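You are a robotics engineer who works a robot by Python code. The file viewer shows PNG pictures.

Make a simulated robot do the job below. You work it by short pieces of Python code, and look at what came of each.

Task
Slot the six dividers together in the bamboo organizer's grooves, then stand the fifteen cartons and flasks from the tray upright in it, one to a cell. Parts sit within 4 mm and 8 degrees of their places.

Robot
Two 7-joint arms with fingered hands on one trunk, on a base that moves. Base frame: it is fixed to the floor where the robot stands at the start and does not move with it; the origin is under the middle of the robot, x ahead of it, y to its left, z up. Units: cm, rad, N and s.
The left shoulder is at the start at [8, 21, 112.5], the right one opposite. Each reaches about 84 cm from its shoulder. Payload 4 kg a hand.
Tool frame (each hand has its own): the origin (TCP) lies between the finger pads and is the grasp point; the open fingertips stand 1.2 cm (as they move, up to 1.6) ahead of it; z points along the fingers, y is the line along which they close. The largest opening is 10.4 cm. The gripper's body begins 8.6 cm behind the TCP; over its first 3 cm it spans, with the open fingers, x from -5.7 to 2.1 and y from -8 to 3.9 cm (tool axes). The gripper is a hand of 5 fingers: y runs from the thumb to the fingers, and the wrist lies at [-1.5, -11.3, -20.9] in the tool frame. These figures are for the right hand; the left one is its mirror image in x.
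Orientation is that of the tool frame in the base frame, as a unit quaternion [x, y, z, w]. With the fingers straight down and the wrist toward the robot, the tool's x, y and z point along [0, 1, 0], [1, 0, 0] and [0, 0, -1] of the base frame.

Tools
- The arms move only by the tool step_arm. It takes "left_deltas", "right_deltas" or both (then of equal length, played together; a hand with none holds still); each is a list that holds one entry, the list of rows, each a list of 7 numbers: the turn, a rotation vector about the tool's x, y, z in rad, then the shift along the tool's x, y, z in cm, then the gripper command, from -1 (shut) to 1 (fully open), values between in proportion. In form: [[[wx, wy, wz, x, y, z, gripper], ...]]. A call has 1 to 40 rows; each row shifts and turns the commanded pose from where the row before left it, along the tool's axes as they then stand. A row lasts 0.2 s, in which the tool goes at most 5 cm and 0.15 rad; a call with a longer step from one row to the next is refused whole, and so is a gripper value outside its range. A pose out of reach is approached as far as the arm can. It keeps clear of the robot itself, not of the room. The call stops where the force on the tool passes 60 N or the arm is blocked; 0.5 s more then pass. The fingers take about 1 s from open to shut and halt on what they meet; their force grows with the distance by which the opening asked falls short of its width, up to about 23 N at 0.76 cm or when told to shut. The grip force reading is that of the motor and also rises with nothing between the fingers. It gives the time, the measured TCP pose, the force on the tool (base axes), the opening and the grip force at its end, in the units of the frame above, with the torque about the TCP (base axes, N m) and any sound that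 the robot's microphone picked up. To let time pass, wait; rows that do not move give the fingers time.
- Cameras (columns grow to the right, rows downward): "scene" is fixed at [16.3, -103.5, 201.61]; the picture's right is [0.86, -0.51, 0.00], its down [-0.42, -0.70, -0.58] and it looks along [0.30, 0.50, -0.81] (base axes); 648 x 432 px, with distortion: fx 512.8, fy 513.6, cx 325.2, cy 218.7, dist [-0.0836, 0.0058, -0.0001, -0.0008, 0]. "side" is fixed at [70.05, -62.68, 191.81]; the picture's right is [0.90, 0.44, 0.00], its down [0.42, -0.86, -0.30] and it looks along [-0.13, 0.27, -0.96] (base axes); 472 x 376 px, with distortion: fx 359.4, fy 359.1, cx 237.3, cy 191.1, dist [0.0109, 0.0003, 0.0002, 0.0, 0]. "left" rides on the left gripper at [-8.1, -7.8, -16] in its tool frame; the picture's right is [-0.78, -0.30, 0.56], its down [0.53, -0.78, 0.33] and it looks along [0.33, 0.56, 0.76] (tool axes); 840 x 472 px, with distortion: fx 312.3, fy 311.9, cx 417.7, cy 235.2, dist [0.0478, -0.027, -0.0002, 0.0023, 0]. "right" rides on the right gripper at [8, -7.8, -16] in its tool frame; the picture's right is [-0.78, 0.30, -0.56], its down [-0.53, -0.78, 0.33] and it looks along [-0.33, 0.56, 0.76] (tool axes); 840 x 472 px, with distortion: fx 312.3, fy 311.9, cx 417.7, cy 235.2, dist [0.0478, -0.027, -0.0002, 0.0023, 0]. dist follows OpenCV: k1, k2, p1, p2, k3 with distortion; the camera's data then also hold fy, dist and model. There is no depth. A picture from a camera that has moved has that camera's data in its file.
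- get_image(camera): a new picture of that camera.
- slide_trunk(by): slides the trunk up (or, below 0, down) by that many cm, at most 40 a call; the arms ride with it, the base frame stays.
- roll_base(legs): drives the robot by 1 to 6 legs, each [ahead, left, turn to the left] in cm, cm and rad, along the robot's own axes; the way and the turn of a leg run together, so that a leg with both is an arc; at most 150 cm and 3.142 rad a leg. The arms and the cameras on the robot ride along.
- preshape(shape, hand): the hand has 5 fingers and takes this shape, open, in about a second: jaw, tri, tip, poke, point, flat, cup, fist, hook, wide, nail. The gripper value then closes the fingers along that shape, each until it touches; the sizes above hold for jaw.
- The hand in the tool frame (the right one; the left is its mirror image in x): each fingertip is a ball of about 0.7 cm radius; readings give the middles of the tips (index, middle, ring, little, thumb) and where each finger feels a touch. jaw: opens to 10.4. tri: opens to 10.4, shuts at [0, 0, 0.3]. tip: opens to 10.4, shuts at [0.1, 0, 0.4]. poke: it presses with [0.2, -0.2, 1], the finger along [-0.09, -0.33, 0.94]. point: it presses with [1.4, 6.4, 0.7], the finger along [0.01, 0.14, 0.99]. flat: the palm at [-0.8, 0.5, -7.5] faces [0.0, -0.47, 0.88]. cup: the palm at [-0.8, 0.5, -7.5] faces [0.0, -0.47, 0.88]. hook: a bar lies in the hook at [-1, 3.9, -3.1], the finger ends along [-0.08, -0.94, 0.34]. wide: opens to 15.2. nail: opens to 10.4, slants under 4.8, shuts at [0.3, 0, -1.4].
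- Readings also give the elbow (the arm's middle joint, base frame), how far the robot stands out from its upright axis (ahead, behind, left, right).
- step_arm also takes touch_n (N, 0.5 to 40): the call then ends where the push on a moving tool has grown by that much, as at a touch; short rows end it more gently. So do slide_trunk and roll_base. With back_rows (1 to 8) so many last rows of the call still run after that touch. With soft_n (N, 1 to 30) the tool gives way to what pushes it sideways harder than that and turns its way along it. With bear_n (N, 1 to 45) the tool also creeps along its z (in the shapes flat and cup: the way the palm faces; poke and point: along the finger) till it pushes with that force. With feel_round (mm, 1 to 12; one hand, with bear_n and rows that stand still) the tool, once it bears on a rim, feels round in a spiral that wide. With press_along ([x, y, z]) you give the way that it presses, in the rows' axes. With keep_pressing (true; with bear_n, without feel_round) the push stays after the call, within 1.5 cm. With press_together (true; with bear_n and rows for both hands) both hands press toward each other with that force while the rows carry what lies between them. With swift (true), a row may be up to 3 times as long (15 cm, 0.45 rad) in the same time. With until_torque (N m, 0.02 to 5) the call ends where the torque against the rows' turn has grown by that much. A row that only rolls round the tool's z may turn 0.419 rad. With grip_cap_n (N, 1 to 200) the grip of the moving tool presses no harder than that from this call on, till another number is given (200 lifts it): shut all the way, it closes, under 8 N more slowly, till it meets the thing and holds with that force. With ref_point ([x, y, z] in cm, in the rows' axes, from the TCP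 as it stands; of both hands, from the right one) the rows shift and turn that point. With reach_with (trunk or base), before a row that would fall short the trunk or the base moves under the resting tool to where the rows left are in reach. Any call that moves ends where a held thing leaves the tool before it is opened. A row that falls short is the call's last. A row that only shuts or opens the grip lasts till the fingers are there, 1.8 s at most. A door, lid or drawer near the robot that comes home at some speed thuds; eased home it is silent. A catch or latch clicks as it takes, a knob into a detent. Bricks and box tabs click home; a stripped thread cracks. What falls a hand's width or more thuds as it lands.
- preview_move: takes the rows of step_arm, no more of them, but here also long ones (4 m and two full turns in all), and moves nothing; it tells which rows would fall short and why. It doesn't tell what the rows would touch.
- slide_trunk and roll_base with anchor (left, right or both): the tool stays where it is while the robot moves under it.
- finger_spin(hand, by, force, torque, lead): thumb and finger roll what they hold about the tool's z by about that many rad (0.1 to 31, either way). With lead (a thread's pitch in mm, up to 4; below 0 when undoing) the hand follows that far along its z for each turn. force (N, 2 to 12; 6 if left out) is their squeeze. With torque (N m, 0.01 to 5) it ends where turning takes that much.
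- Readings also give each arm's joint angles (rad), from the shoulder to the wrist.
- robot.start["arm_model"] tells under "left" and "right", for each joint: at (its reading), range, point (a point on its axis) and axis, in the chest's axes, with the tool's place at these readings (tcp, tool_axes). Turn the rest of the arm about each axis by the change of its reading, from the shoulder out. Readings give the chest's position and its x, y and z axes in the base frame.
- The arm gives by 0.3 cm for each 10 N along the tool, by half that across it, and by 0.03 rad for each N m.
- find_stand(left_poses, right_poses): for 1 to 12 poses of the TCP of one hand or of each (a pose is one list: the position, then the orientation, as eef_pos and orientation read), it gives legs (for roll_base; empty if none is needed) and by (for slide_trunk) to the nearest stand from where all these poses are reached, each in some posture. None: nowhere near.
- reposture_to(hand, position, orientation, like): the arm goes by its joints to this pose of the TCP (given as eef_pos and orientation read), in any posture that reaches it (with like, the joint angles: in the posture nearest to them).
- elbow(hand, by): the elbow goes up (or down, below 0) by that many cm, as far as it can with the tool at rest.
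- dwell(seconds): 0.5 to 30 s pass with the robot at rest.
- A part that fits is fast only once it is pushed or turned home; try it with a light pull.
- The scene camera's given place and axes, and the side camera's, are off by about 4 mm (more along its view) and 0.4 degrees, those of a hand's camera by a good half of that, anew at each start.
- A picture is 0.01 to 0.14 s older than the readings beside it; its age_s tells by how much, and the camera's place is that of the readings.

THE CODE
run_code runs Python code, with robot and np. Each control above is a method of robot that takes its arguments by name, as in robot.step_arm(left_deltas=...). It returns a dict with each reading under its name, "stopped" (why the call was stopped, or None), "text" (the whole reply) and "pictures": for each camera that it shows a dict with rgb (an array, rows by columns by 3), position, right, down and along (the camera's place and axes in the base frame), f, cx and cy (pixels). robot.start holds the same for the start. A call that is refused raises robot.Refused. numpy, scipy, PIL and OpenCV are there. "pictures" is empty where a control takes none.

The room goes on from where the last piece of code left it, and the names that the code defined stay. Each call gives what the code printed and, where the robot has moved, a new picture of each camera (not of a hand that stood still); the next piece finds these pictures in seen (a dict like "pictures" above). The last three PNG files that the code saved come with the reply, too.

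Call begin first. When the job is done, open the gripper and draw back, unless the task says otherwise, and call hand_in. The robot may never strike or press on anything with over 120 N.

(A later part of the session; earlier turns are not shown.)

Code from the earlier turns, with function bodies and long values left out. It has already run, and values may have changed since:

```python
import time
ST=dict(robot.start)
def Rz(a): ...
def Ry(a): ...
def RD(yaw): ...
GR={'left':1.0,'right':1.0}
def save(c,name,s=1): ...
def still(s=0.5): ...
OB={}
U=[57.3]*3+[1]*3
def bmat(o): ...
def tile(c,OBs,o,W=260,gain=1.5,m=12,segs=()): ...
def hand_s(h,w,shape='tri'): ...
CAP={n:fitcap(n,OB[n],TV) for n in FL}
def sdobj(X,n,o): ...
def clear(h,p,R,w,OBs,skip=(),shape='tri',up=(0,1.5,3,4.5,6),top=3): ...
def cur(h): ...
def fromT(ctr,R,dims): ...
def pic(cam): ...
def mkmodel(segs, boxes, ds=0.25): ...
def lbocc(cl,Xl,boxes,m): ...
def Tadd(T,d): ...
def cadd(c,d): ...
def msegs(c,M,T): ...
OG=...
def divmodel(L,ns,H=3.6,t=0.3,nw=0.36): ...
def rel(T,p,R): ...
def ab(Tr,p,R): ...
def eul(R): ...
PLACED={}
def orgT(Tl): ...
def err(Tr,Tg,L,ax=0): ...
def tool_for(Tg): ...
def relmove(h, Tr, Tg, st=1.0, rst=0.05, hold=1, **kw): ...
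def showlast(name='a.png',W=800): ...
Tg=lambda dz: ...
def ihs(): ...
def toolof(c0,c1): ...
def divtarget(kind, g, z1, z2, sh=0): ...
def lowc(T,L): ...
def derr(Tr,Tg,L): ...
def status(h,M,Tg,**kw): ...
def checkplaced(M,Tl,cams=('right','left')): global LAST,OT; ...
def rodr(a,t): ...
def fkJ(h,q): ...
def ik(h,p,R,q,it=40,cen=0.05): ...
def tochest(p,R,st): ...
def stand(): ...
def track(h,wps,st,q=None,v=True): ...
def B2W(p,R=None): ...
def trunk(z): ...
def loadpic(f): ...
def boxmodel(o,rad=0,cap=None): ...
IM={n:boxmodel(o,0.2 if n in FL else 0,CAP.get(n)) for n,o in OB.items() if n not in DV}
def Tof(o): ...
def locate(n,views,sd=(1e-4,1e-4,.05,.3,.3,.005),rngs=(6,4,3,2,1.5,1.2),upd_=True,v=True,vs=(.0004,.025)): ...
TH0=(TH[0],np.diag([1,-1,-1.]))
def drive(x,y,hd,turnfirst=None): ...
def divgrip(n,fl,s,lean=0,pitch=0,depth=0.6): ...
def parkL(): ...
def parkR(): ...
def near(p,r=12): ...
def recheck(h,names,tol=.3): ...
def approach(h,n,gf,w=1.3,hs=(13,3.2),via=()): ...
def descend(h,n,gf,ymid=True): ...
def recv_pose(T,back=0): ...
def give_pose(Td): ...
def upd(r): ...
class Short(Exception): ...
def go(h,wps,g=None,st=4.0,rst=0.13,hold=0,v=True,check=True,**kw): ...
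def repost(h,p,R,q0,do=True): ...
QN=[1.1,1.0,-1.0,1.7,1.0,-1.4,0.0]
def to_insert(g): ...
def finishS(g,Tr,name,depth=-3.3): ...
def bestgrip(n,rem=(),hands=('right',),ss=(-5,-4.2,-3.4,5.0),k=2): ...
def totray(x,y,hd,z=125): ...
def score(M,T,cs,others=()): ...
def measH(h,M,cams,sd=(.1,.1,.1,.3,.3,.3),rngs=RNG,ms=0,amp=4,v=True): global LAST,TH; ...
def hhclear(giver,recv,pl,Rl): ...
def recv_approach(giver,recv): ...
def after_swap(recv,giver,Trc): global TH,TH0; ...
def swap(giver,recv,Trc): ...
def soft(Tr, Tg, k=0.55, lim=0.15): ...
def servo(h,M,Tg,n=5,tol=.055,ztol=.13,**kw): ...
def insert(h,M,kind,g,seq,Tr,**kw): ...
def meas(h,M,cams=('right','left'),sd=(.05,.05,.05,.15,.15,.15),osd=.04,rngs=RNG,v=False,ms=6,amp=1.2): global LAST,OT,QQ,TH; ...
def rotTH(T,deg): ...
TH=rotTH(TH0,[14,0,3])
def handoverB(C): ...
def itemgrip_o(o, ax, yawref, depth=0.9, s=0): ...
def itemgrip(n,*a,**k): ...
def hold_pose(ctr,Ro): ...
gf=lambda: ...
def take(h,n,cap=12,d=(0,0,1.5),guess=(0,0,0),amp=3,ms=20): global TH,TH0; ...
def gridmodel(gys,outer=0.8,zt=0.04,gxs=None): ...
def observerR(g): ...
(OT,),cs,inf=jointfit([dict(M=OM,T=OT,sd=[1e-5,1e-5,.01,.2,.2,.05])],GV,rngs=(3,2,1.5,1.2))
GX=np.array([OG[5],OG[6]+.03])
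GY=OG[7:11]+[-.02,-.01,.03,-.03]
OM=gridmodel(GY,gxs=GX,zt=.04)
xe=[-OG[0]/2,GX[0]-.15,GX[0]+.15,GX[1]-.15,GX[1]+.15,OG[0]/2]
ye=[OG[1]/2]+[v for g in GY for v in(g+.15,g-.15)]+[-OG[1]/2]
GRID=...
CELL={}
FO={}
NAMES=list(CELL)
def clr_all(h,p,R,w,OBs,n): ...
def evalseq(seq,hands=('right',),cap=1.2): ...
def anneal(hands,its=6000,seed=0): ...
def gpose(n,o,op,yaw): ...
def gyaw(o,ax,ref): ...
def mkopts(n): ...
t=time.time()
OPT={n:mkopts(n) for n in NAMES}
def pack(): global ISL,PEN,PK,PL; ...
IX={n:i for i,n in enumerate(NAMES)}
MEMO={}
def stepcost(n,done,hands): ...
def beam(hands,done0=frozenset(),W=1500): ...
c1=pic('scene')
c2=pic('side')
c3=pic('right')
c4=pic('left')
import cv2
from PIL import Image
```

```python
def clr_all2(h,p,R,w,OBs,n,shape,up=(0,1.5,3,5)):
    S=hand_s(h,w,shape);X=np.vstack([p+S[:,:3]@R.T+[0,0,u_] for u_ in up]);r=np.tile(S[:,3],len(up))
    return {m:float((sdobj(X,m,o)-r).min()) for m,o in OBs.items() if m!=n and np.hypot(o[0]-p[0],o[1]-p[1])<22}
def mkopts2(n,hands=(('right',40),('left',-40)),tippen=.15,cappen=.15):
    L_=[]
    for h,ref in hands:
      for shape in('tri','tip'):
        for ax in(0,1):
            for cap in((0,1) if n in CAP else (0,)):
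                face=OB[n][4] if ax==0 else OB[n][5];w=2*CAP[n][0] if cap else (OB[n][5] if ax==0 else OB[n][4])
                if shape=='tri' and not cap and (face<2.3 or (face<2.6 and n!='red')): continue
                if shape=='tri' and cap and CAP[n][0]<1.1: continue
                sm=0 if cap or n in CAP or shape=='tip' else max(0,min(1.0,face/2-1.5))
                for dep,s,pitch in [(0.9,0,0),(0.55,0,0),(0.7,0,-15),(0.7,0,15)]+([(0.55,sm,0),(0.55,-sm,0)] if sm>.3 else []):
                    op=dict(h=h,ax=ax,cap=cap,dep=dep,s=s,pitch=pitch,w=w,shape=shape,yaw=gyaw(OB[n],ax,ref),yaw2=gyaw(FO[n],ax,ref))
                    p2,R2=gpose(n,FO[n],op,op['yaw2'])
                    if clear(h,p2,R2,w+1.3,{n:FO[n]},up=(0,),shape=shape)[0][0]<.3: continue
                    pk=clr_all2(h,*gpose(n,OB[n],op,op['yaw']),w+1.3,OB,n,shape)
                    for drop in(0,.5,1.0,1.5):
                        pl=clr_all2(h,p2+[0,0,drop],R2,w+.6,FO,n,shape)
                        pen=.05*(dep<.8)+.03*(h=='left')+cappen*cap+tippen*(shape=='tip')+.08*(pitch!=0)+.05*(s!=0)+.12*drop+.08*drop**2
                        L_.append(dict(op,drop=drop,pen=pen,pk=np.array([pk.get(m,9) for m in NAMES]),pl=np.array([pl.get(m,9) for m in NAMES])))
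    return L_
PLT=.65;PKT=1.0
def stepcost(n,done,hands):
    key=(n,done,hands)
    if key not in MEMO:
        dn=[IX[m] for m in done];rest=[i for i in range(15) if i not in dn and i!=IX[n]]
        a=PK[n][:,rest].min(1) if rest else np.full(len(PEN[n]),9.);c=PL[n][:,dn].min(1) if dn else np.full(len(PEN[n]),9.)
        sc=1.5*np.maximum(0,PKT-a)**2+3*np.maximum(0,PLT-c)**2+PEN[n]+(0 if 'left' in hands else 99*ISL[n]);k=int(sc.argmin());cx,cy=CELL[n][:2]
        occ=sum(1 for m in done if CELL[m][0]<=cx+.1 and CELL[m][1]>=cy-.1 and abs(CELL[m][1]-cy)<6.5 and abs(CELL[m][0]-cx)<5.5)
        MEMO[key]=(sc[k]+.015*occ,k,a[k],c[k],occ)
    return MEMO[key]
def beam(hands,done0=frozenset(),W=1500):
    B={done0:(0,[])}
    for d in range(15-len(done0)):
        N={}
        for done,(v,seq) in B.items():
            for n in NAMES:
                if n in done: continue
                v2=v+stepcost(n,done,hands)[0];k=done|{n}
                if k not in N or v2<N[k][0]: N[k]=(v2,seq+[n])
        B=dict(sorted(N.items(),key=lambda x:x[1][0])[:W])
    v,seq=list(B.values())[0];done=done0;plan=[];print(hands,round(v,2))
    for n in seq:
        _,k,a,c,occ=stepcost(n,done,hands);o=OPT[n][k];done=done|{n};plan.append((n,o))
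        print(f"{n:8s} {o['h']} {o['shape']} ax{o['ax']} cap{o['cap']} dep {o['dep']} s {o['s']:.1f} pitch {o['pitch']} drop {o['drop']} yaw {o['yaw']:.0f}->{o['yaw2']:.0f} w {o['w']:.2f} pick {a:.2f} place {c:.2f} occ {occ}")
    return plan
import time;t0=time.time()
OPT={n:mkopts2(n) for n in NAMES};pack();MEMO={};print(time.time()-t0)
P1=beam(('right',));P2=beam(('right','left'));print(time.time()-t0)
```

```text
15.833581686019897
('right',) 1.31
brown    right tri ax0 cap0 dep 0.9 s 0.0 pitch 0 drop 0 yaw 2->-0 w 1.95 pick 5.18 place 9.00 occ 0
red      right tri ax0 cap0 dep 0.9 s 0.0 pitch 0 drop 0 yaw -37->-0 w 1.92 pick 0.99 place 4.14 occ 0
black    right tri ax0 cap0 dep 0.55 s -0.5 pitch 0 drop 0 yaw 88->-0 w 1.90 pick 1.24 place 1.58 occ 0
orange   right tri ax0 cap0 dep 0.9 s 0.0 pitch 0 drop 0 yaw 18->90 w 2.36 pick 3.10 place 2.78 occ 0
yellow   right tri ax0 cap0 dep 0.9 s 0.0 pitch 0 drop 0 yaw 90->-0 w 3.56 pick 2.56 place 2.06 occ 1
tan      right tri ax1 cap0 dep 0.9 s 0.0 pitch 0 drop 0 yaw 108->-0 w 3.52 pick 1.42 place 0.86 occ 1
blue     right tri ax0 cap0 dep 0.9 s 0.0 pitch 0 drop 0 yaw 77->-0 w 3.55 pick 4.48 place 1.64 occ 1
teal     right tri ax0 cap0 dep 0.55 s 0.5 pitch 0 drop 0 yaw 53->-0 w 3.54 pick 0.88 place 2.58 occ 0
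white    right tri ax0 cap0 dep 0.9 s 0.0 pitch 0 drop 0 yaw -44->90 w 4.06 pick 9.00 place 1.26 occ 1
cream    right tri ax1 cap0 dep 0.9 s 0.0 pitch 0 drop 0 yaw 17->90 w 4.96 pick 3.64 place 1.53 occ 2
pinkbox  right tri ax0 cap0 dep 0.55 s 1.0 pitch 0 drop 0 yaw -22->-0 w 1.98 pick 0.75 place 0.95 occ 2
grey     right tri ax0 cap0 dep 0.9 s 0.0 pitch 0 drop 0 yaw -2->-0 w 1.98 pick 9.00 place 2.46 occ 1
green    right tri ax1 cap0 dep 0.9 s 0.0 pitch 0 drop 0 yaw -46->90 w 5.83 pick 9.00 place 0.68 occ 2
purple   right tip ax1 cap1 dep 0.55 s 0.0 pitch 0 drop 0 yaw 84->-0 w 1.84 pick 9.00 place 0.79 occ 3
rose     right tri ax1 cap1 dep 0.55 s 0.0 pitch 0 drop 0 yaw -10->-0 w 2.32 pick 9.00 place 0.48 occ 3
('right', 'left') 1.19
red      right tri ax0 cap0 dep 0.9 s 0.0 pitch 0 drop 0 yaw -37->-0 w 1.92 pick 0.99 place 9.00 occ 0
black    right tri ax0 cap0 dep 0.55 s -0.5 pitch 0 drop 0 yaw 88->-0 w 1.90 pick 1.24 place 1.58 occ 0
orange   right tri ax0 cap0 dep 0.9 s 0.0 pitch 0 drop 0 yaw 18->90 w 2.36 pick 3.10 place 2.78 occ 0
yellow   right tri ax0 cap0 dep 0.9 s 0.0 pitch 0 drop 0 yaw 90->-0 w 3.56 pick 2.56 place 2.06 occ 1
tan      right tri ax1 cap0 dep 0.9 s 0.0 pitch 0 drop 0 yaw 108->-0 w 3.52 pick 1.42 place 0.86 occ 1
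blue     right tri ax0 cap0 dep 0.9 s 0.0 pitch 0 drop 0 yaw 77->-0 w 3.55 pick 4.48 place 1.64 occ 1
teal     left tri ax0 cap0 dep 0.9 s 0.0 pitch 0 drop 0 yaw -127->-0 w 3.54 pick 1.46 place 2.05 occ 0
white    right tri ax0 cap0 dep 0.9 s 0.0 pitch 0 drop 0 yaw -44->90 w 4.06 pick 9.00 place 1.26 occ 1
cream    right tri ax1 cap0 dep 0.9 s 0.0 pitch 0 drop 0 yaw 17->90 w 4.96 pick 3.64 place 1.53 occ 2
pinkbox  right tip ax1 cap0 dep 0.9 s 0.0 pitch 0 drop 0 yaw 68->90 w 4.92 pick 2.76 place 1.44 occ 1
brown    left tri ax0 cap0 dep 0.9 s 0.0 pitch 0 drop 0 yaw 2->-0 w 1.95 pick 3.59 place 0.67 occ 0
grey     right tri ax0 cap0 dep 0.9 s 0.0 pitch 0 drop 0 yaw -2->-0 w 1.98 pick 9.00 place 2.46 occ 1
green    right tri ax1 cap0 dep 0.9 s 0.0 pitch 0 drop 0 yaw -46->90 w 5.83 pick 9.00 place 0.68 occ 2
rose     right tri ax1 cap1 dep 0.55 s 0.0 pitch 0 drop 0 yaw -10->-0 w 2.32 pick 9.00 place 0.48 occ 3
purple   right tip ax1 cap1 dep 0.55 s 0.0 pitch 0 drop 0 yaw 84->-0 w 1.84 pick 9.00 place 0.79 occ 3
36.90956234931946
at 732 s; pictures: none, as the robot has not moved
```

```python
PLAN=dict(P1);ORDER=[n for n,_ in P1]
def ikeval(h,p,R,st):
    Rb=Rz(st[2]);home=(Rb@np.array([42,-20 if h=='right' else 20,0.])+[st[0],st[1],106],Rb@RD(40 if h=='right' else -40))
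    q0=np.array(QN)*(1 if h=='right' else 1)
    q,_,_,_=ik(h,*tochest(*home,st),q0.copy())
    o=track(h,[(p+[0,0,14],R),(p,R)],st,q=q,v=False)
    return max(a[0] for a in o),min(a[1] for a in o),o[-1][2],o[-1][3]
def beststand(h,p,R,ys,hds=(0,15,30),zs=(123,),top=3):
    L=[]
    for y in ys:
        for hd in hds:
            for z in zs:
                e,m,q,el=ikeval(h,p,R,(13,y,hd,z))
                if e<.1: L.append((round(min(m,.55)-.002*abs(hd)-.3*max(0,.9-q[3])-.2*max(0,q[3]-2.0),2),y,hd,z,round(m,2),q.round(1).tolist(),el.round(0).tolist()))
    return sorted(L,reverse=True)[:top]
t0=time.time()
for n in ORDER:
    op=PLAN[n];p,R=gpose(n,OB[n],op,op['yaw'])
    L=beststand('right',p,R,np.round(p[1])+np.array([-10,0,10,20,30,40]),hds=(-15,0,15,30),top=2)
    print(n,round(op['yaw']),L)
    if time.time()-t0>100: break
print(time.time()-t0)
```

```text
brown 2 [(np.float64(0.43), np.float64(27.0), -15, 123, np.float64(0.46), [1.3, 0.9, -1.9, 1.9, 0.6, -1.0, 0.5], [13.0, -19.0, 105.0]), (np.float64(0.38), np.float64(-13.0), 0, 123, np.float64(0.38), [-0.1, 1.2, -1.9, 1.6, 0.6, -1.5, 1.9], [49.0, -32.0, 114.0])]
red -37 [(np.float64(0.53), np.float64(16.0), 0, 123, np.float64(0.53), [1.2, 1.1, -1.6, 1.5, 0.5, -1.2, 1.1], [28.0, -30.0, 109.0]), (0.52, np.float64(16.0), -15, 123, np.float64(0.6), [0.7, 1.1, -1.6, 1.3, 0.5, -1.1, 1.2], [28.0, -30.0, 110.0])]
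black 88 [(0.49, np.float64(-22.0), 30, 123, np.float64(0.6), [0.9, 1.2, -1.3, 0.9, 1.7, -1.2, -1.2], [54.0, -49.0, 111.0]), (np.float64(0.47), np.float64(-32.0), 30, 123, np.float64(0.67), [0.7, 1.2, -1.2, 0.8, 1.6, -1.2, -1.0], [57.0, -52.0, 111.0])]
orange 18 [(np.float64(0.55), np.float64(23.0), 0, 123, np.float64(0.61), [1.0, 1.0, -1.3, 0.9, 1.3, -0.9, -0.6], [34.0, -20.0, 108.0]), (0.55, np.float64(13.0), 0, 123, np.float64(0.69), [0.9, 1.0, -1.4, 1.1, 1.1, -0.8, -0.2], [35.0, -29.0, 107.0])]
yellow 90 [(0.55, np.float64(-21.0), 0, 123, np.float64(0.62), [0.5, 1.1, -1.4, 1.0, 1.7, -1.2, -1.3], [43.0, -57.0, 109.0]), (0.55, np.float64(-31.0), 0, 123, np.float64(0.67), [0.3, 1.1, -1.3, 0.9, 1.6, -1.1, -1.1], [46.0, -61.0, 109.0])]
tan 108 [(np.float64(0.54), np.float64(9.0), 0, 123, np.float64(0.56), [0.2, 1.1, -1.3, 0.9, 1.7, -1.3, -1.4], [47.0, -20.0, 110.0]), (0.52, np.float64(9.0), 15, 123, np.float64(0.59), [0.7, 1.1, -1.4, 1.2, 1.7, -1.3, -1.3], [49.0, -22.0, 109.0])]
blue 77 [(0.49, np.float64(3.0), 30, 123, np.float64(0.56), [1.1, 1.1, -1.3, 0.9, 1.6, -1.2, -1.2], [50.0, -28.0, 108.0]), (0.49, np.float64(-7.0), 30, 123, np.float64(0.65), [1.0, 1.1, -1.3, 1.0, 1.5, -1.1, -1.0], [53.0, -34.0, 108.0])]
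teal 53 [(0.55, np.float64(38.0), 0, 123, np.float64(0.68), [0.9, 1.1, -1.3, 1.0, 1.6, -1.2, -1.0], [36.0, -5.0, 109.0]), (0.55, np.float64(28.0), 0, 123, np.float64(0.74), [0.8, 1.1, -1.4, 1.2, 1.4, -1.0, -0.7], [38.0, -13.0, 109.0])]
white -44 [(0.55, np.float64(35.0), 0, 123, np.float64(0.56), [1.0, 1.2, -1.6, 1.3, 0.6, -1.2, 1.3], [35.0, -11.0, 113.0]), (0.52, np.float64(35.0), -15, 123, np.float64(0.61), [0.5, 1.2, -1.5, 1.1, 0.7, -1.2, 1.2], [34.0, -9.0, 113.0])]
cream 17 [(0.52, np.float64(-12.0), 15, 123, np.float64(0.64), [0.9, 1.1, -1.3, 1.0, 1.1, -0.9, 0.0], [46.0, -48.0, 110.0]), (0.52, np.float64(-22.0), 15, 123, np.float64(0.69), [0.7, 1.1, -1.4, 1.0, 0.9, -0.9, 0.3], [49.0, -54.0, 110.0])]
pinkbox -22 [(0.55, np.float64(37.0), 0, 123, np.float64(0.66), [0.6, 1.2, -1.4, 0.9, 0.7, -1.0, 0.9], [43.0, -1.0, 113.0]), (0.55, np.float64(27.0), 0, 123, np.float64(0.63), [0.4, 1.3, -1.5, 1.0, 0.7, -1.1, 1.1], [46.0, -7.0, 114.0])]
grey -2 [(0.55, np.float64(49.0), 0, 123, np.float64(0.63), [0.9, 1.1, -1.3, 1.0, 1.1, -0.9, 0.1], [36.0, 5.0, 110.0]), (0.55, np.float64(39.0), 0, 123, np.float64(0.67), [0.8, 1.1, -1.4, 1.2, 0.9, -0.9, 0.4], [37.0, -3.0, 110.0])]
green -46 [(np.float64(0.47), np.float64(23.0), -15, 123, np.float64(0.5), [1.0, 1.2, -1.8, 1.8, 0.6, -1.3, 1.5], [21.0, -27.0, 114.0]), (np.float64(0.38), np.float64(23.0), 0, 123, np.float64(0.38), [1.5, 1.3, -1.9, 1.9, 0.6, -1.3, 1.6], [22.0, -27.0, 117.0])]
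purple 84 [(0.52, np.float64(-17.0), 15, 123, np.float64(0.57), [0.8, 1.2, -1.3, 0.9, 1.7, -1.3, -1.2], [49.0, -51.0, 111.0]), (0.52, np.float64(-27.0), 15, 123, np.float64(0.65), [0.6, 1.2, -1.3, 0.9, 1.6, -1.2, -1.1], [51.0, -55.0, 111.0])]
rose -10 [(0.52, np.float64(46.0), -15, 123, np.float64(0.59), [1.2, 1.1, -1.6, 1.7, 0.8, -1.0, 0.5], [17.0, -3.0, 110.0]), (np.float64(0.5), np.float64(36.0), -15, 123, np.float64(0.53), [1.0, 1.2, -1.7, 1.8, 0.6, -1.1, 0.9], [23.0, -13.0, 111.0])]
54.917118310928345
at 732 s; pictures: none, as the robot has not moved
```

```python
def setshape(h,s):
    if ST[h+'_shape']!=s: upd(robot.preshape(shape=s,hand=h));GR[h]=1.0
def gfor(n): return lambda: gpose(n,OB[n],PLAN[n],gyaw(OB[n],PLAN[n]['ax'],PLAN[n]['yaw']))
def pickstand(n):
    p,R=gfor(n)();ys=[y for y in np.round(p[1])+np.array([-10,0,10,20,30,40]) if y<10]+[10]
    L=beststand('right',p,R,ys,hds=(0,15,30),zs=(124,),top=20)
    L=sorted(L,key=lambda a:-(a[0]-.001*a[1]));print(n,L[0]);return (13,float(L[0][1]),L[0][2],L[0][3])
def fetchA(n,st=None):
    op=PLAN[n];st=st or pickstand(n)
    totray(*st);setshape('right',op['shape'])
    approach('right',n,gfor(n),w=op['w']+1.3,hs=(13,3.8))
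fetchA('brown')
```

```text
brown (np.float64(0.38), np.float64(-13.0), 0, 124, np.float64(0.38), [-0.1, 1.2, -1.9, 1.6, 0.5, -1.5, 1.9], [49.0, -33.0, 113.0])
drive None [ 12.86  -13.68   -0.057 125.02 ]
trunk None 124.0
right p=[50.69 -2.84 98.57] err=[ 0.08 -0.23  0.02] [ 0.3 -0.2  0.2] F=[-0.3, 0.5, -1.2] w=3.06 q=[-0.2  0.9 -1.1  1.8  0.2 -2.   1.3] elb=[ 44. -31. 105.] stop=None
  recheck ['brown', 'rose'] suspect: []
  brown: moved [-0.07 -0.07 -0.    1.59] n=60 q=0.12
  clear [(5.14, 'green'), (5.65, 'rose'), (11.78, 'white')]
fine right [50.81 -3.09 89.35] err [-0.11 -0.05  0.05] [-0.03  0.02 -0.18]
  recheck ['brown', 'rose'] suspect: []
  brown: moved [ 0.03  0.04 -0.   -0.41] n=46 q=0.18
at 746 s; pictures: scene, right, left, side, a.png
```

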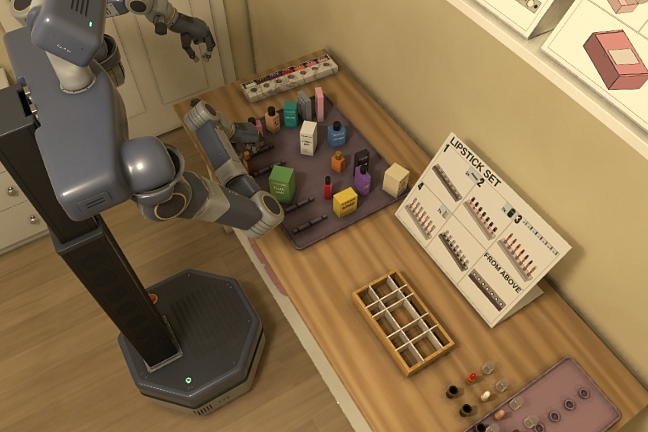

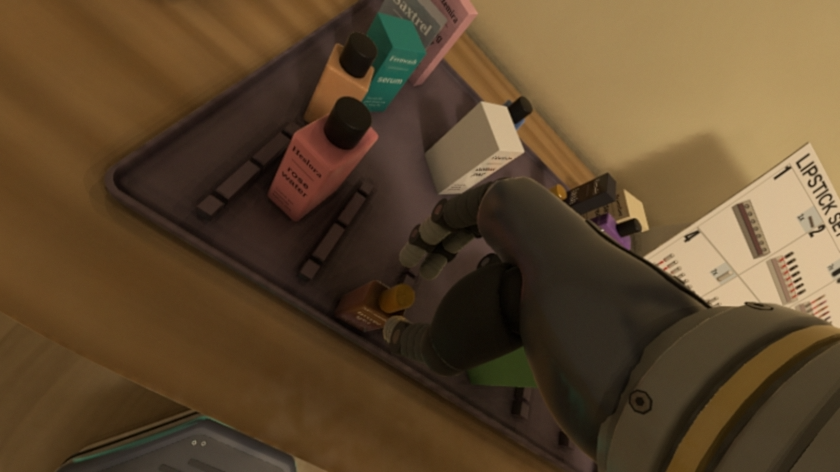

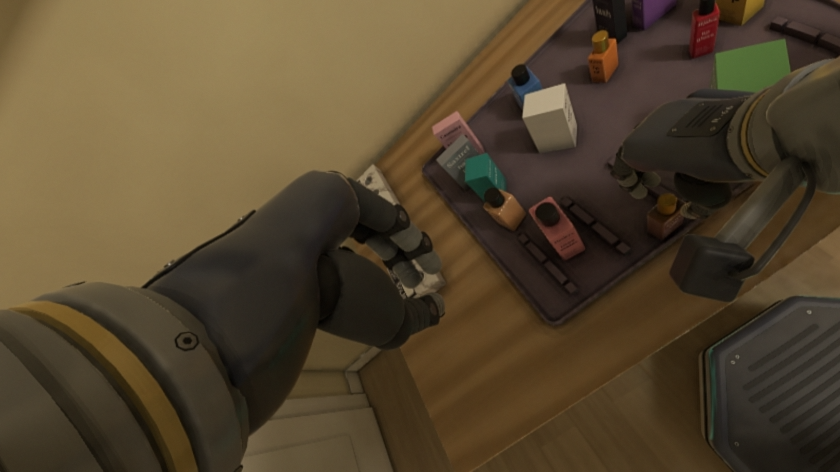

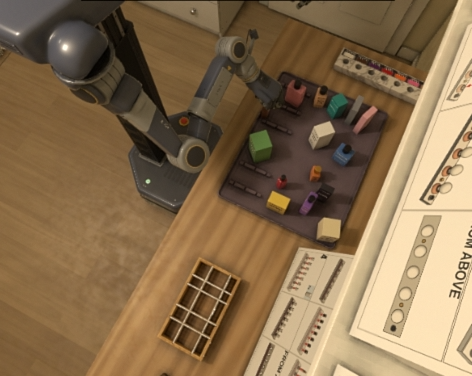

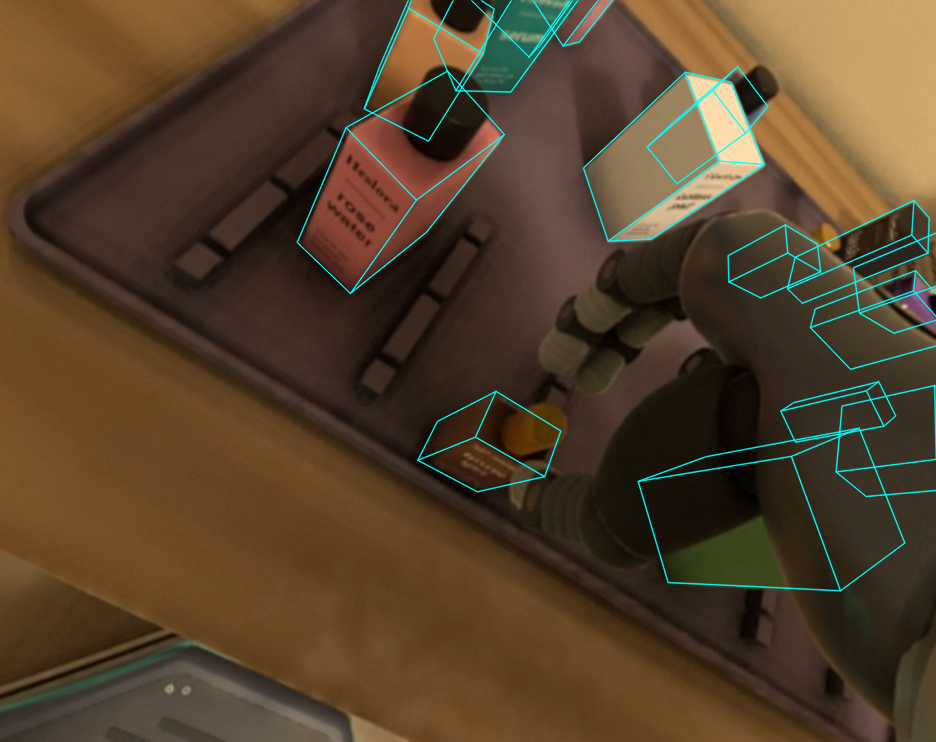

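```python
def showl(name='a.png',W=640,extra=()):
    cs,Ts,inf,M=LAST;ims=[];b=M['boxes'];d=(b[0,1]-b[0,0])+[2.5,2.5,3.5]
    o=fromT(Ts[1][0],Ts[1][1],d)
    for c in cs: ims.append(tile(c,{},o,W=W,gain=1.6,m=8,segs=msegs(c,M,Ts[1])+[s for MM,TT in extra for s in msegs(c,MM,TT)]))
    ims=[np.pad(i,((0,W-i.shape[0]),(0,W-i.shape[1]),(0,0))) for i in ims]
    save(np.hstack(ims),name)
OB0={k:v.copy() for k,v in OB.items()}
def fetchB(n,cap=10):
    h='right';r=descend(h,n,gfor(n))
    if r is not None and r[1]>20 and np.abs(r[0][:2]).max()>.35 and r[2]<.4: raise Short('item moved')
    take(h,n,cap=cap,d=(0,0,1.5),amp=1.5,ms=8);showl()
    print('F',ST['right_mean force'],'T',ST['right_torque'],'tilt of item',eul((LAST[1][1][1])@bmat(OB[n]).T).round(1))
fetchB('brown')
```

```text
fine right [50.67 -3.   85.52] err [ 0.06 -0.1   0.07] [ 0.08 -0.11 -0.16]
  tips [ 0.93  2.29  0.37 -0.72  2.28  0.4   0.   -2.38  0.35] stop None
  brown: moved [-0.14  0.13 -0.   -0.88] n=36 q=0.14
  grip [ 0.8   1.49  0.33 -0.79  1.36  0.38  0.   -1.53  0.23] 1.47 10.2 [True, True, False, False, True]
in hand [-0.02 -0.04  2.  ] [2.9 1.3 3.6] {0: (33, 0.08)} score 21 [0.82 0.91 1.08 0.12 0.09 0.23]
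F [0.19, 0.28, -0.19] T [0.0, -0.03, 0.02] tilt of item [ 1.1  2.9 -3.7]
at 752 s; pictures: scene, right, side, a.png
```

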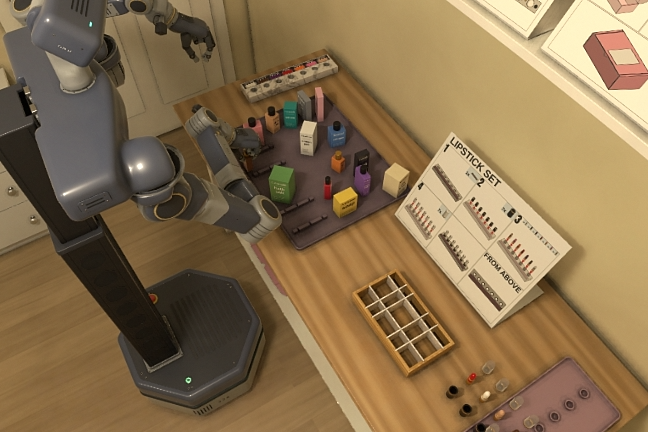

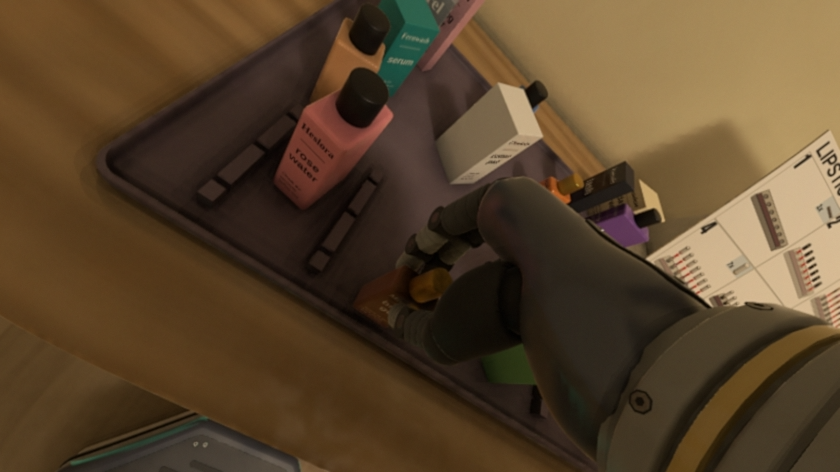

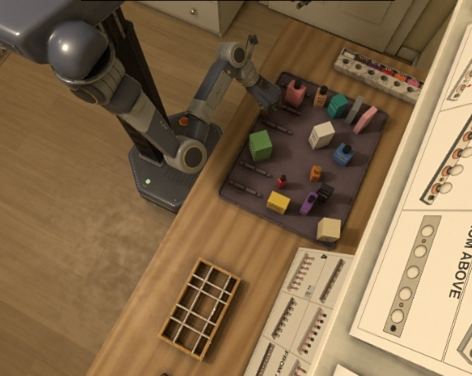

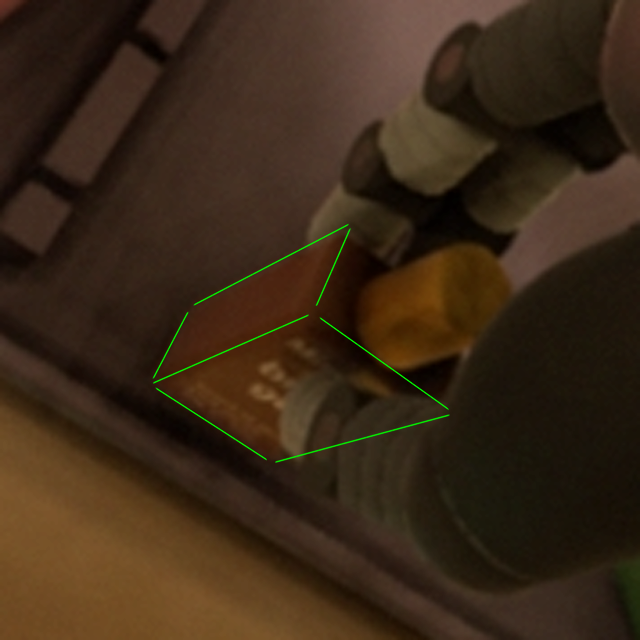

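```python
FLOOR=-3.56;DIM={n:OB[n][4:7].copy() for n in OB};RT={}
def cellT(n,zb):
    cx,cy=CELL[n][:2];return np.array([cx,cy,zb+DIM[n][2]/2]),RT[n]
def setRT(n,yaw2):
    Rw=RD(yaw2)@TH[1];a=np.degrees(np.arctan2(Rw[1,0],Rw[0,0]));a0=CELL[n][4];a0=a0+180*np.round((a-a0)/180);RT[n]=Rz(a0)
def ierr(n,Tr):
    hz=DIM[n][2]/2;b=Tr[0]-Tr[1][:,2]*hz;e=b[:2]-np.array(CELL[n][:2],float);r=eul(Tr[1]@RT[n].T)
    return e,r,b[2]
def ishow(n,Tr,h='right'):
    e,r,z=ierr(n,Tr);print(f" {n}: bottom e {e.round(2)} z {z:.2f} rot {r.round(1)} F {ST.get(h+'_mean force')} q {QQ} n {[v[0] for k,v in LAST[2]['q'].items()]} sd {(LAST[2]['sd'][1]*U).round(2)}")
def imeas(n,h='right',**kw):
    still();kw.setdefault('ms',4);kw.setdefault('amp',.8);Tr=meas(h,IM[n],**kw);ishow(n,Tr,h);return Tr
def iservo(n,zb,nmax=4,tol=.045,rtol=.7,Tr=None,h='right',**kw):
    Tg=cellT(n,zb)
    for k in range(nmax+1):
        if k or Tr is None: Tr=imeas(n,h,**kw)
        e,r,z=ierr(n,Tr)
        if (np.abs(e).max()<tol and np.abs(r).max()<rtol and abs(z-zb)<.25) or k==nmax or QQ>.45: break
        rr=relmove(h,Tr,soft(Tr,Tg,k=.65),st=.6,touch_n=3 if z-zb>.3 else None) if z-zb>.3 else relmove(h,Tr,soft(Tr,Tg,k=.65))
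        if rr['stopped']: print(rr['stopped']);return imeas(n,h,**kw)
    return Tr
def nbtop(n,m=1.0):
    cx,cy,sx,sy=CELL[n][:4];t=0
    for k in PLACED:
        c=CELL[k]
        if abs(c[0]-cx)<(sx+c[2])/2+m and abs(c[1]-cy)<(sy+c[3])/2+m: t=max(t,FLOOR+DIM[k][2])
    return t
def placestand(n):
    op=PLAN[n];p,R=gpose(n,FO[n],op,op['yaw2']);L=[]
    for y in(-40,-44,-48,-52,-56,-60):
        e,m,q,el=ikeval('right',p,R,(13,y,0,124));yo=obsy(n)
        L.append((round(min(m,.55)-10*e-.01*max(0,abs(y-(yo-4))-8),2),y,round(m,2)))
    L.sort(reverse=True);print('place stand',L[:3]);return L[0][1]
def obsy(n): return OT[0][1]+CELL[n][1]+19
def carry(n,y=None):
    h='right';OB.pop(n,None);op=PLAN[n];p,R=cur(h)
    go(h,[(p+[0,0,3],R)],st=1,v=False,touch_n=4);go(h,[(np.r_[p[:2],106],R),B2W((42,-20,107),RD(40))],v=False,st=3,rst=.1)
    drive(13,y or placestand(n),0);trunk(124);setRT(n,op['yaw2'])
    zb=max(nbtop(n,3)+3.5,4)
    pt,Rt=tool_for(cellT(n,zb));go(h,[(np.r_[pt[:2],max(pt[2],105)],Rt)],rst=.1,st=3,v=False)
    yo=obsy(n);go('left',[(np.array([58,max(-32,yo+12),106]),RD(-50)),(np.array([69,yo,98.5]),RD(-80))],v=False)
    go(h,[(pt,Rt)],st=2,v=False)
    still();Tr=meas(h,IM[n],sd=(.1,.1,.1,.3,.3,.3),osd=.25,ms=10,amp=2,v=True);ishow(n,Tr);print('  in hand',TH[0].round(2),eul(TH[1]@TH0[1].T).round(1));showl(extra=[(OM,OT)]);return Tr
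Tr=carry('brown')
```

```text
place stand [(np.float64(0.55), -52, np.float64(0.55)), (np.float64(0.54), -56, np.float64(0.54)), (np.float64(0.53), -48, np.float64(0.56))]
drive None [ 12.72  -52.17   -0.057 124.4  ]
Traceback (most recent call last):
  File "code104", line 44, in <module>
    Tr=carry('brown')
  File "code104", line 39, in carry
    zb=max(nbtop(n,3)+3.5,4)
           ~~~~~^^^^^
  File "code104", line 25, in nbtop
    c=CELL[k]
      ~~~~^^^
KeyError: 'S1'
at 761 s; pictures: scene, right, left, side
```

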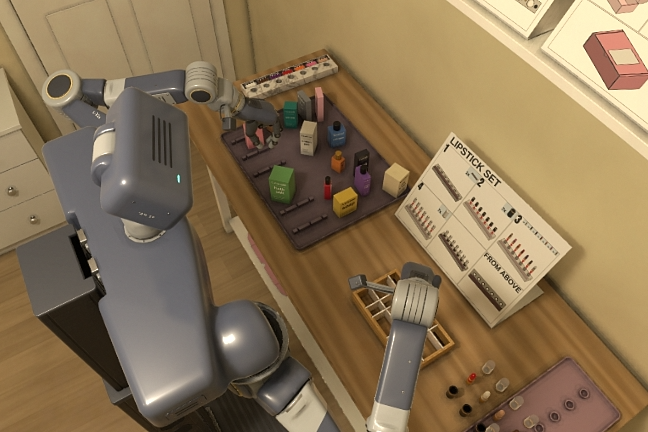

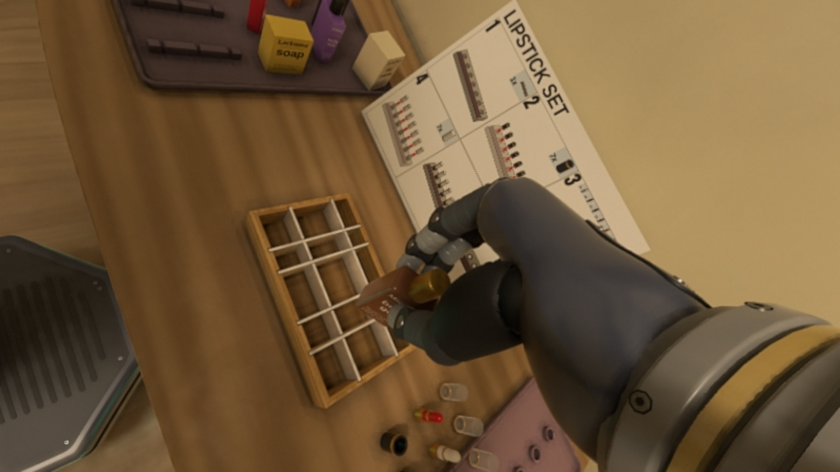

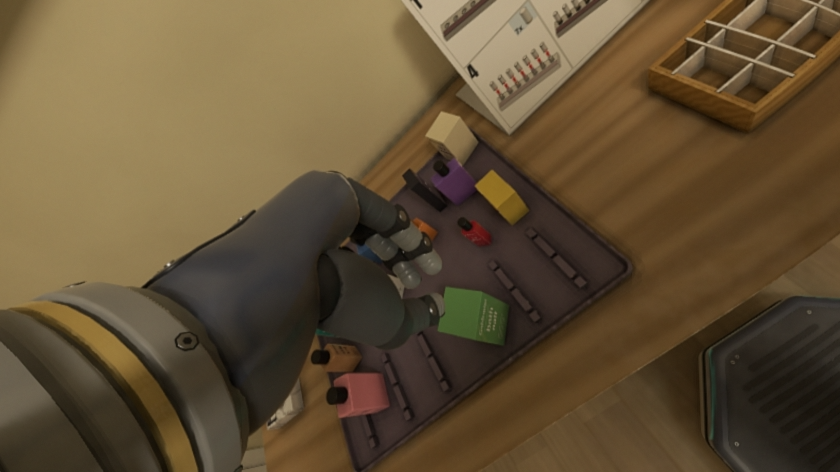

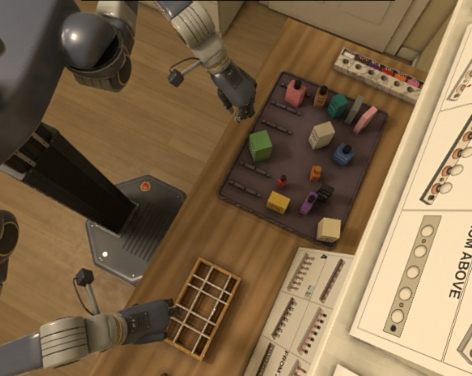

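```python
print(list(PLACED),len(OM['boxes']),len(OM['P']),OG)
PLACED_DIV=dict(PLACED);PLACED={}
GM=gridmodel(OG[7:11]);print(len(GM['boxes']),len(GM['P']))
if len(OM['boxes'])<len(GM['boxes']): OM=GM
def carry(n,y=None):
    h='right';OB.pop(n,None);op=PLAN[n];p,R=cur(h)
    go(h,[(p+[0,0,3],R)],st=1,v=False,touch_n=4);go(h,[(np.r_[p[:2],106],R),B2W((42,-20,107),RD(40))],v=False,st=3,rst=.1)
    drive(13,y or placestand(n),0);trunk(124);return over(n)
def over(n):
    h='right';op=PLAN[n];setRT(n,op['yaw2'])
    zb=max(nbtop(n,3)+3.5,4)
    pt,Rt=tool_for(cellT(n,zb));go(h,[(np.r_[pt[:2],max(pt[2],105)],Rt)],rst=.1,st=3,v=False)
    yo=obsy(n);go('left',[(np.array([58,max(-32,yo+12),106]),RD(-50)),(np.array([69,yo,98.5]),RD(-80))],v=False)
    go(h,[(pt,Rt)],st=2,v=False)
    still();Tr=meas(h,IM[n],sd=(.1,.1,.1,.3,.3,.3),osd=.25,ms=10,amp=2,v=True);ishow(n,Tr);print('  in hand',TH[0].round(2),eul(TH[1]@TH0[1].T).round(1));showl(extra=[(OM,OT)]);return Tr
Tr=over('brown')
```

```text
['S1'] 26 1474 [12.165 22.739  3.543  0.351  0.387 -2.144  3.746  6.939  4.047 -2.35  -6.028]
26 1474
  rel [ 5.005 -4.517  7.113] org [ 60.7  -68.64  84.26] -0.42 {0: (814, 0.19), 1: (899, 0.16), 100: (27, 0.27), 101: (38, 0.11)}
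 brown: bottom e [ 0.12 -0.36] z 4.12 rot [-0.6 -2.2  1.1] F [0.47, 0.03, -0.32] q 0.27 n [814, 899, 27, 38] sd [0.83 0.45 0.69 0.04 0.04 0.05]
  in hand [-0.2  -0.04  2.  ] [0.4 1.  2.3]
at 769 s; pictures: scene, right, left, side, a.png
```

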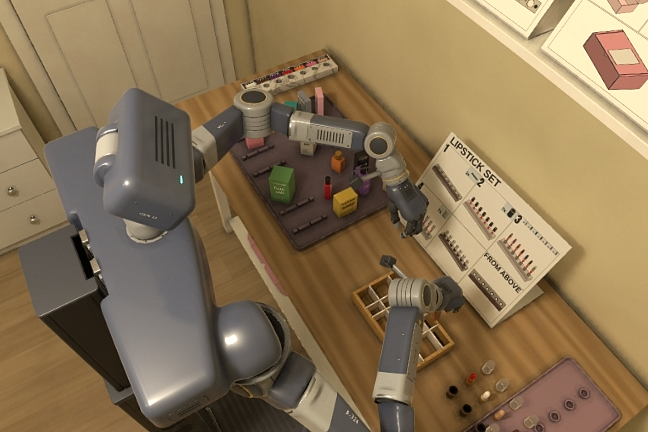

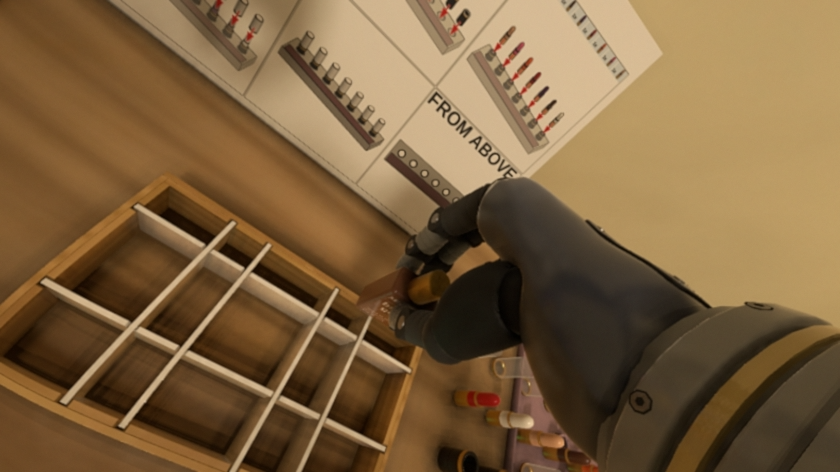

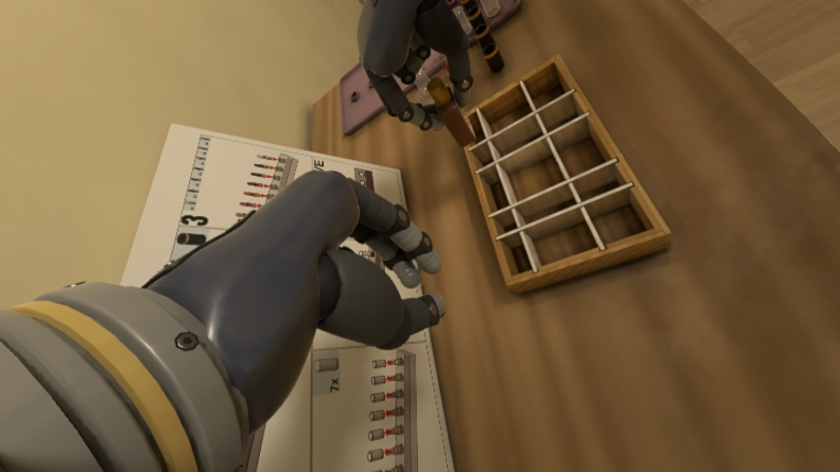

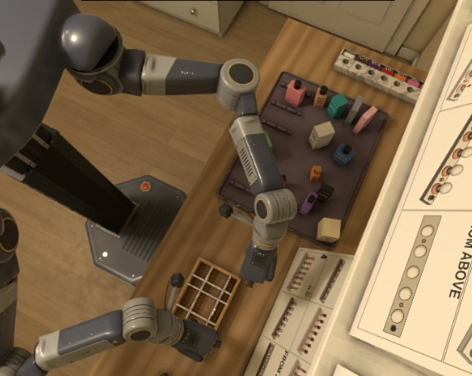

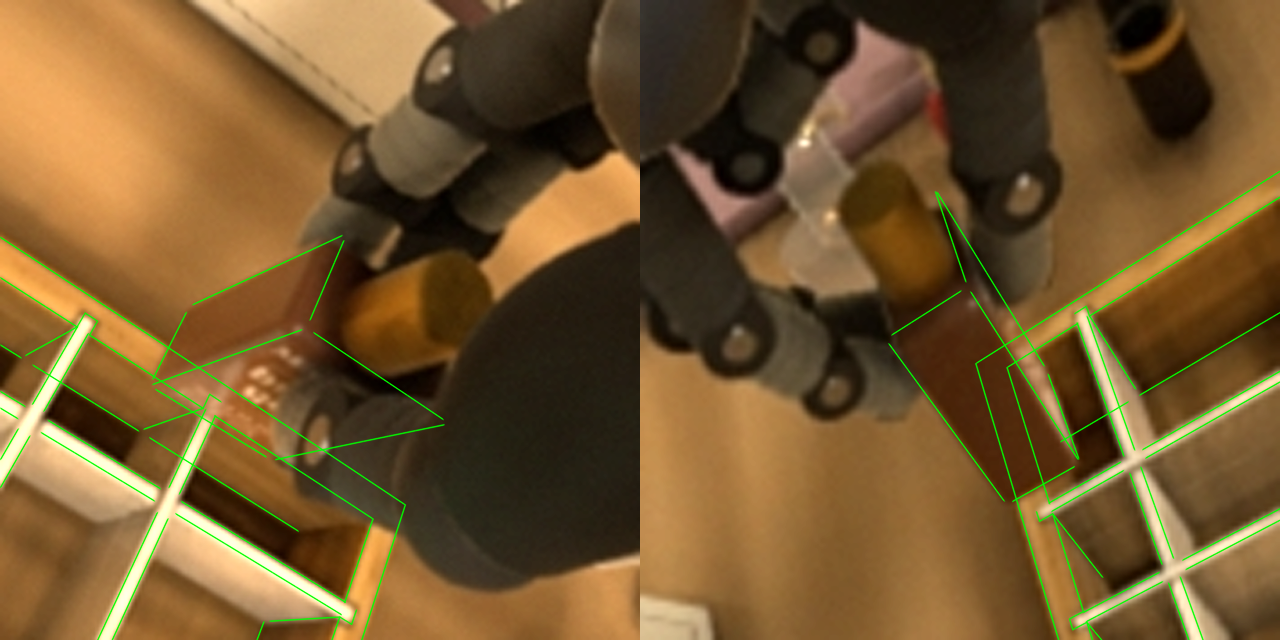

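```python
IM0=dict(IM)
def withcap(n,N=24):
    M=IM0[n];segs=list(M['segs']);r,ch=CAP[n];hz=DIM[n][2]/2
    for k in range(N):
        a=2*np.pi*k/N;u_=lambda t:np.array([np.cos(t),np.sin(t),0.])
        segs.append((r*u_(a)+[0,0,hz+.35],r*u_(a)+[0,0,hz+ch-.15],u_(a-np.pi/N),u_(a+np.pi/N),0))
    b=M['boxes'].copy();q=r*.69;b[1]=[[-q,-q,hz],[q,q,hz+ch]]
    M2=mkmodel(segs,b,0.25);M2['occ']=M['boxes'];return M2
def msegs(c,M,T):
    p,R=T;cl=(c['position']-p)@R;out=[]
    for A,B,n1,n2,mode in M['segs']:
        m=(np.array(A)+B)/2;v=cl-m;f1=v@n1>0;f2=v@n2>0
        if mode==0 and 'occ' in M and m[2]>M['boxes'][1,0,2]+.3 and f1==f2: continue
        if ((f1 or f2) if mode<2 else (f1 and f2)) and not lbocc(cl,(m+v/np.linalg.norm(v)*.03)[None],M['boxes'],-0.004)[0]: out.append((p+R@A,p+R@B))
    return out
for n in CAP: IM[n]=withcap(n)
print([(n,len(IM0[n]['P']),IM0[n]['segs'][0][4]) for n in IM0])
Tr=imeas('brown',sd=(.06,.06,.06,.2,.2,.06),ms=10,amp=1.5);print(TH[0].round(2),TH0[0].round(2),eul(TH[1]@TH0[1].T).round(1))
Tr=iservo('brown',0.45,Tr=Tr);print(TH[0].round(2),eul(TH[1]@TH0[1].T).round(1));showl(extra=[(OM,OT)])
```

```text
[('white', 288, 1), ('teal', 244, 1), ('grey', 260, 1), ('pinkbox', 268, 1), ('black', 244, 1), ('purple', 224, 0), ('rose', 244, 0), ('red', 140, 0), ('orange', 148, 0), ('blue', 212, 0), ('tan', 188, 0), ('yellow', 248, 1), ('brown', 144, 0), ('cream', 280, 1), ('green', 324, 1), ('L1', 482, 0), ('L2', 482, 0), ('S1', 284, 0), ('S2', 284, 0), ('S3', 284, 0), ('S4', 284, 0)]
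  rel [ 4.968 -4.457  7.07 ] org [ 60.7  -68.63  84.25] -0.41 {0: (813, 0.18), 1: (903, 0.15), 100: (31, 0.35), 101: (59, 0.13)}
 brown: bottom e [ 0.12 -0.43] z 4.08 rot [-3.  -2.9  1.1] F [0.03, -0.34, -0.26] q 0.35 n [813, 903, 31, 59] sd [0.34 0.26 0.7  0.03 0.03 0.04]
[-0.14 -0.07  2.04] [-0.1   0.05  2.03] [-0.3 -1.5  2.3]
 brown: bottom e [-0.01  0.15] z 0.56 rot [1.1 0.6 0.5] F [-0.01, 0.18, -0.39] q 0.28 n [710, 819, 32, 54] sd [0.32 0.26 0.67 0.03 0.03 0.06]
 brown: bottom e [-0.    0.11] z 0.50 rot [ 0.1 -0.1  0.1] F [0.36, 0.16, -0.45] q 0.29 n [707, 815, 32, 55] sd [0.32 0.26 0.7  0.03 0.03 0.06]
 brown: bottom e [ 0.02 -0.08] z 0.25 rot [-1.4 -0.9  0. ] F [0.06, -0.07, -0.44] q 0.29 n [704, 816, 38, 58] sd [0.31 0.26 0.73 0.03 0.03 0.05]
 brown: bottom e [0.01 0.04] z 0.40 rot [-1.8 -0.6 -0.7] F [-0.34, 0.15, -0.01] q 0.23 n [475, 821, 33, 56] sd [0.36 0.24 0.73 0.03 0.04 0.05]
[-0.14 -0.14  2.01] [-1.  -3.8  2.6]
at 776 s; pictures: scene, right, side, a.png
```

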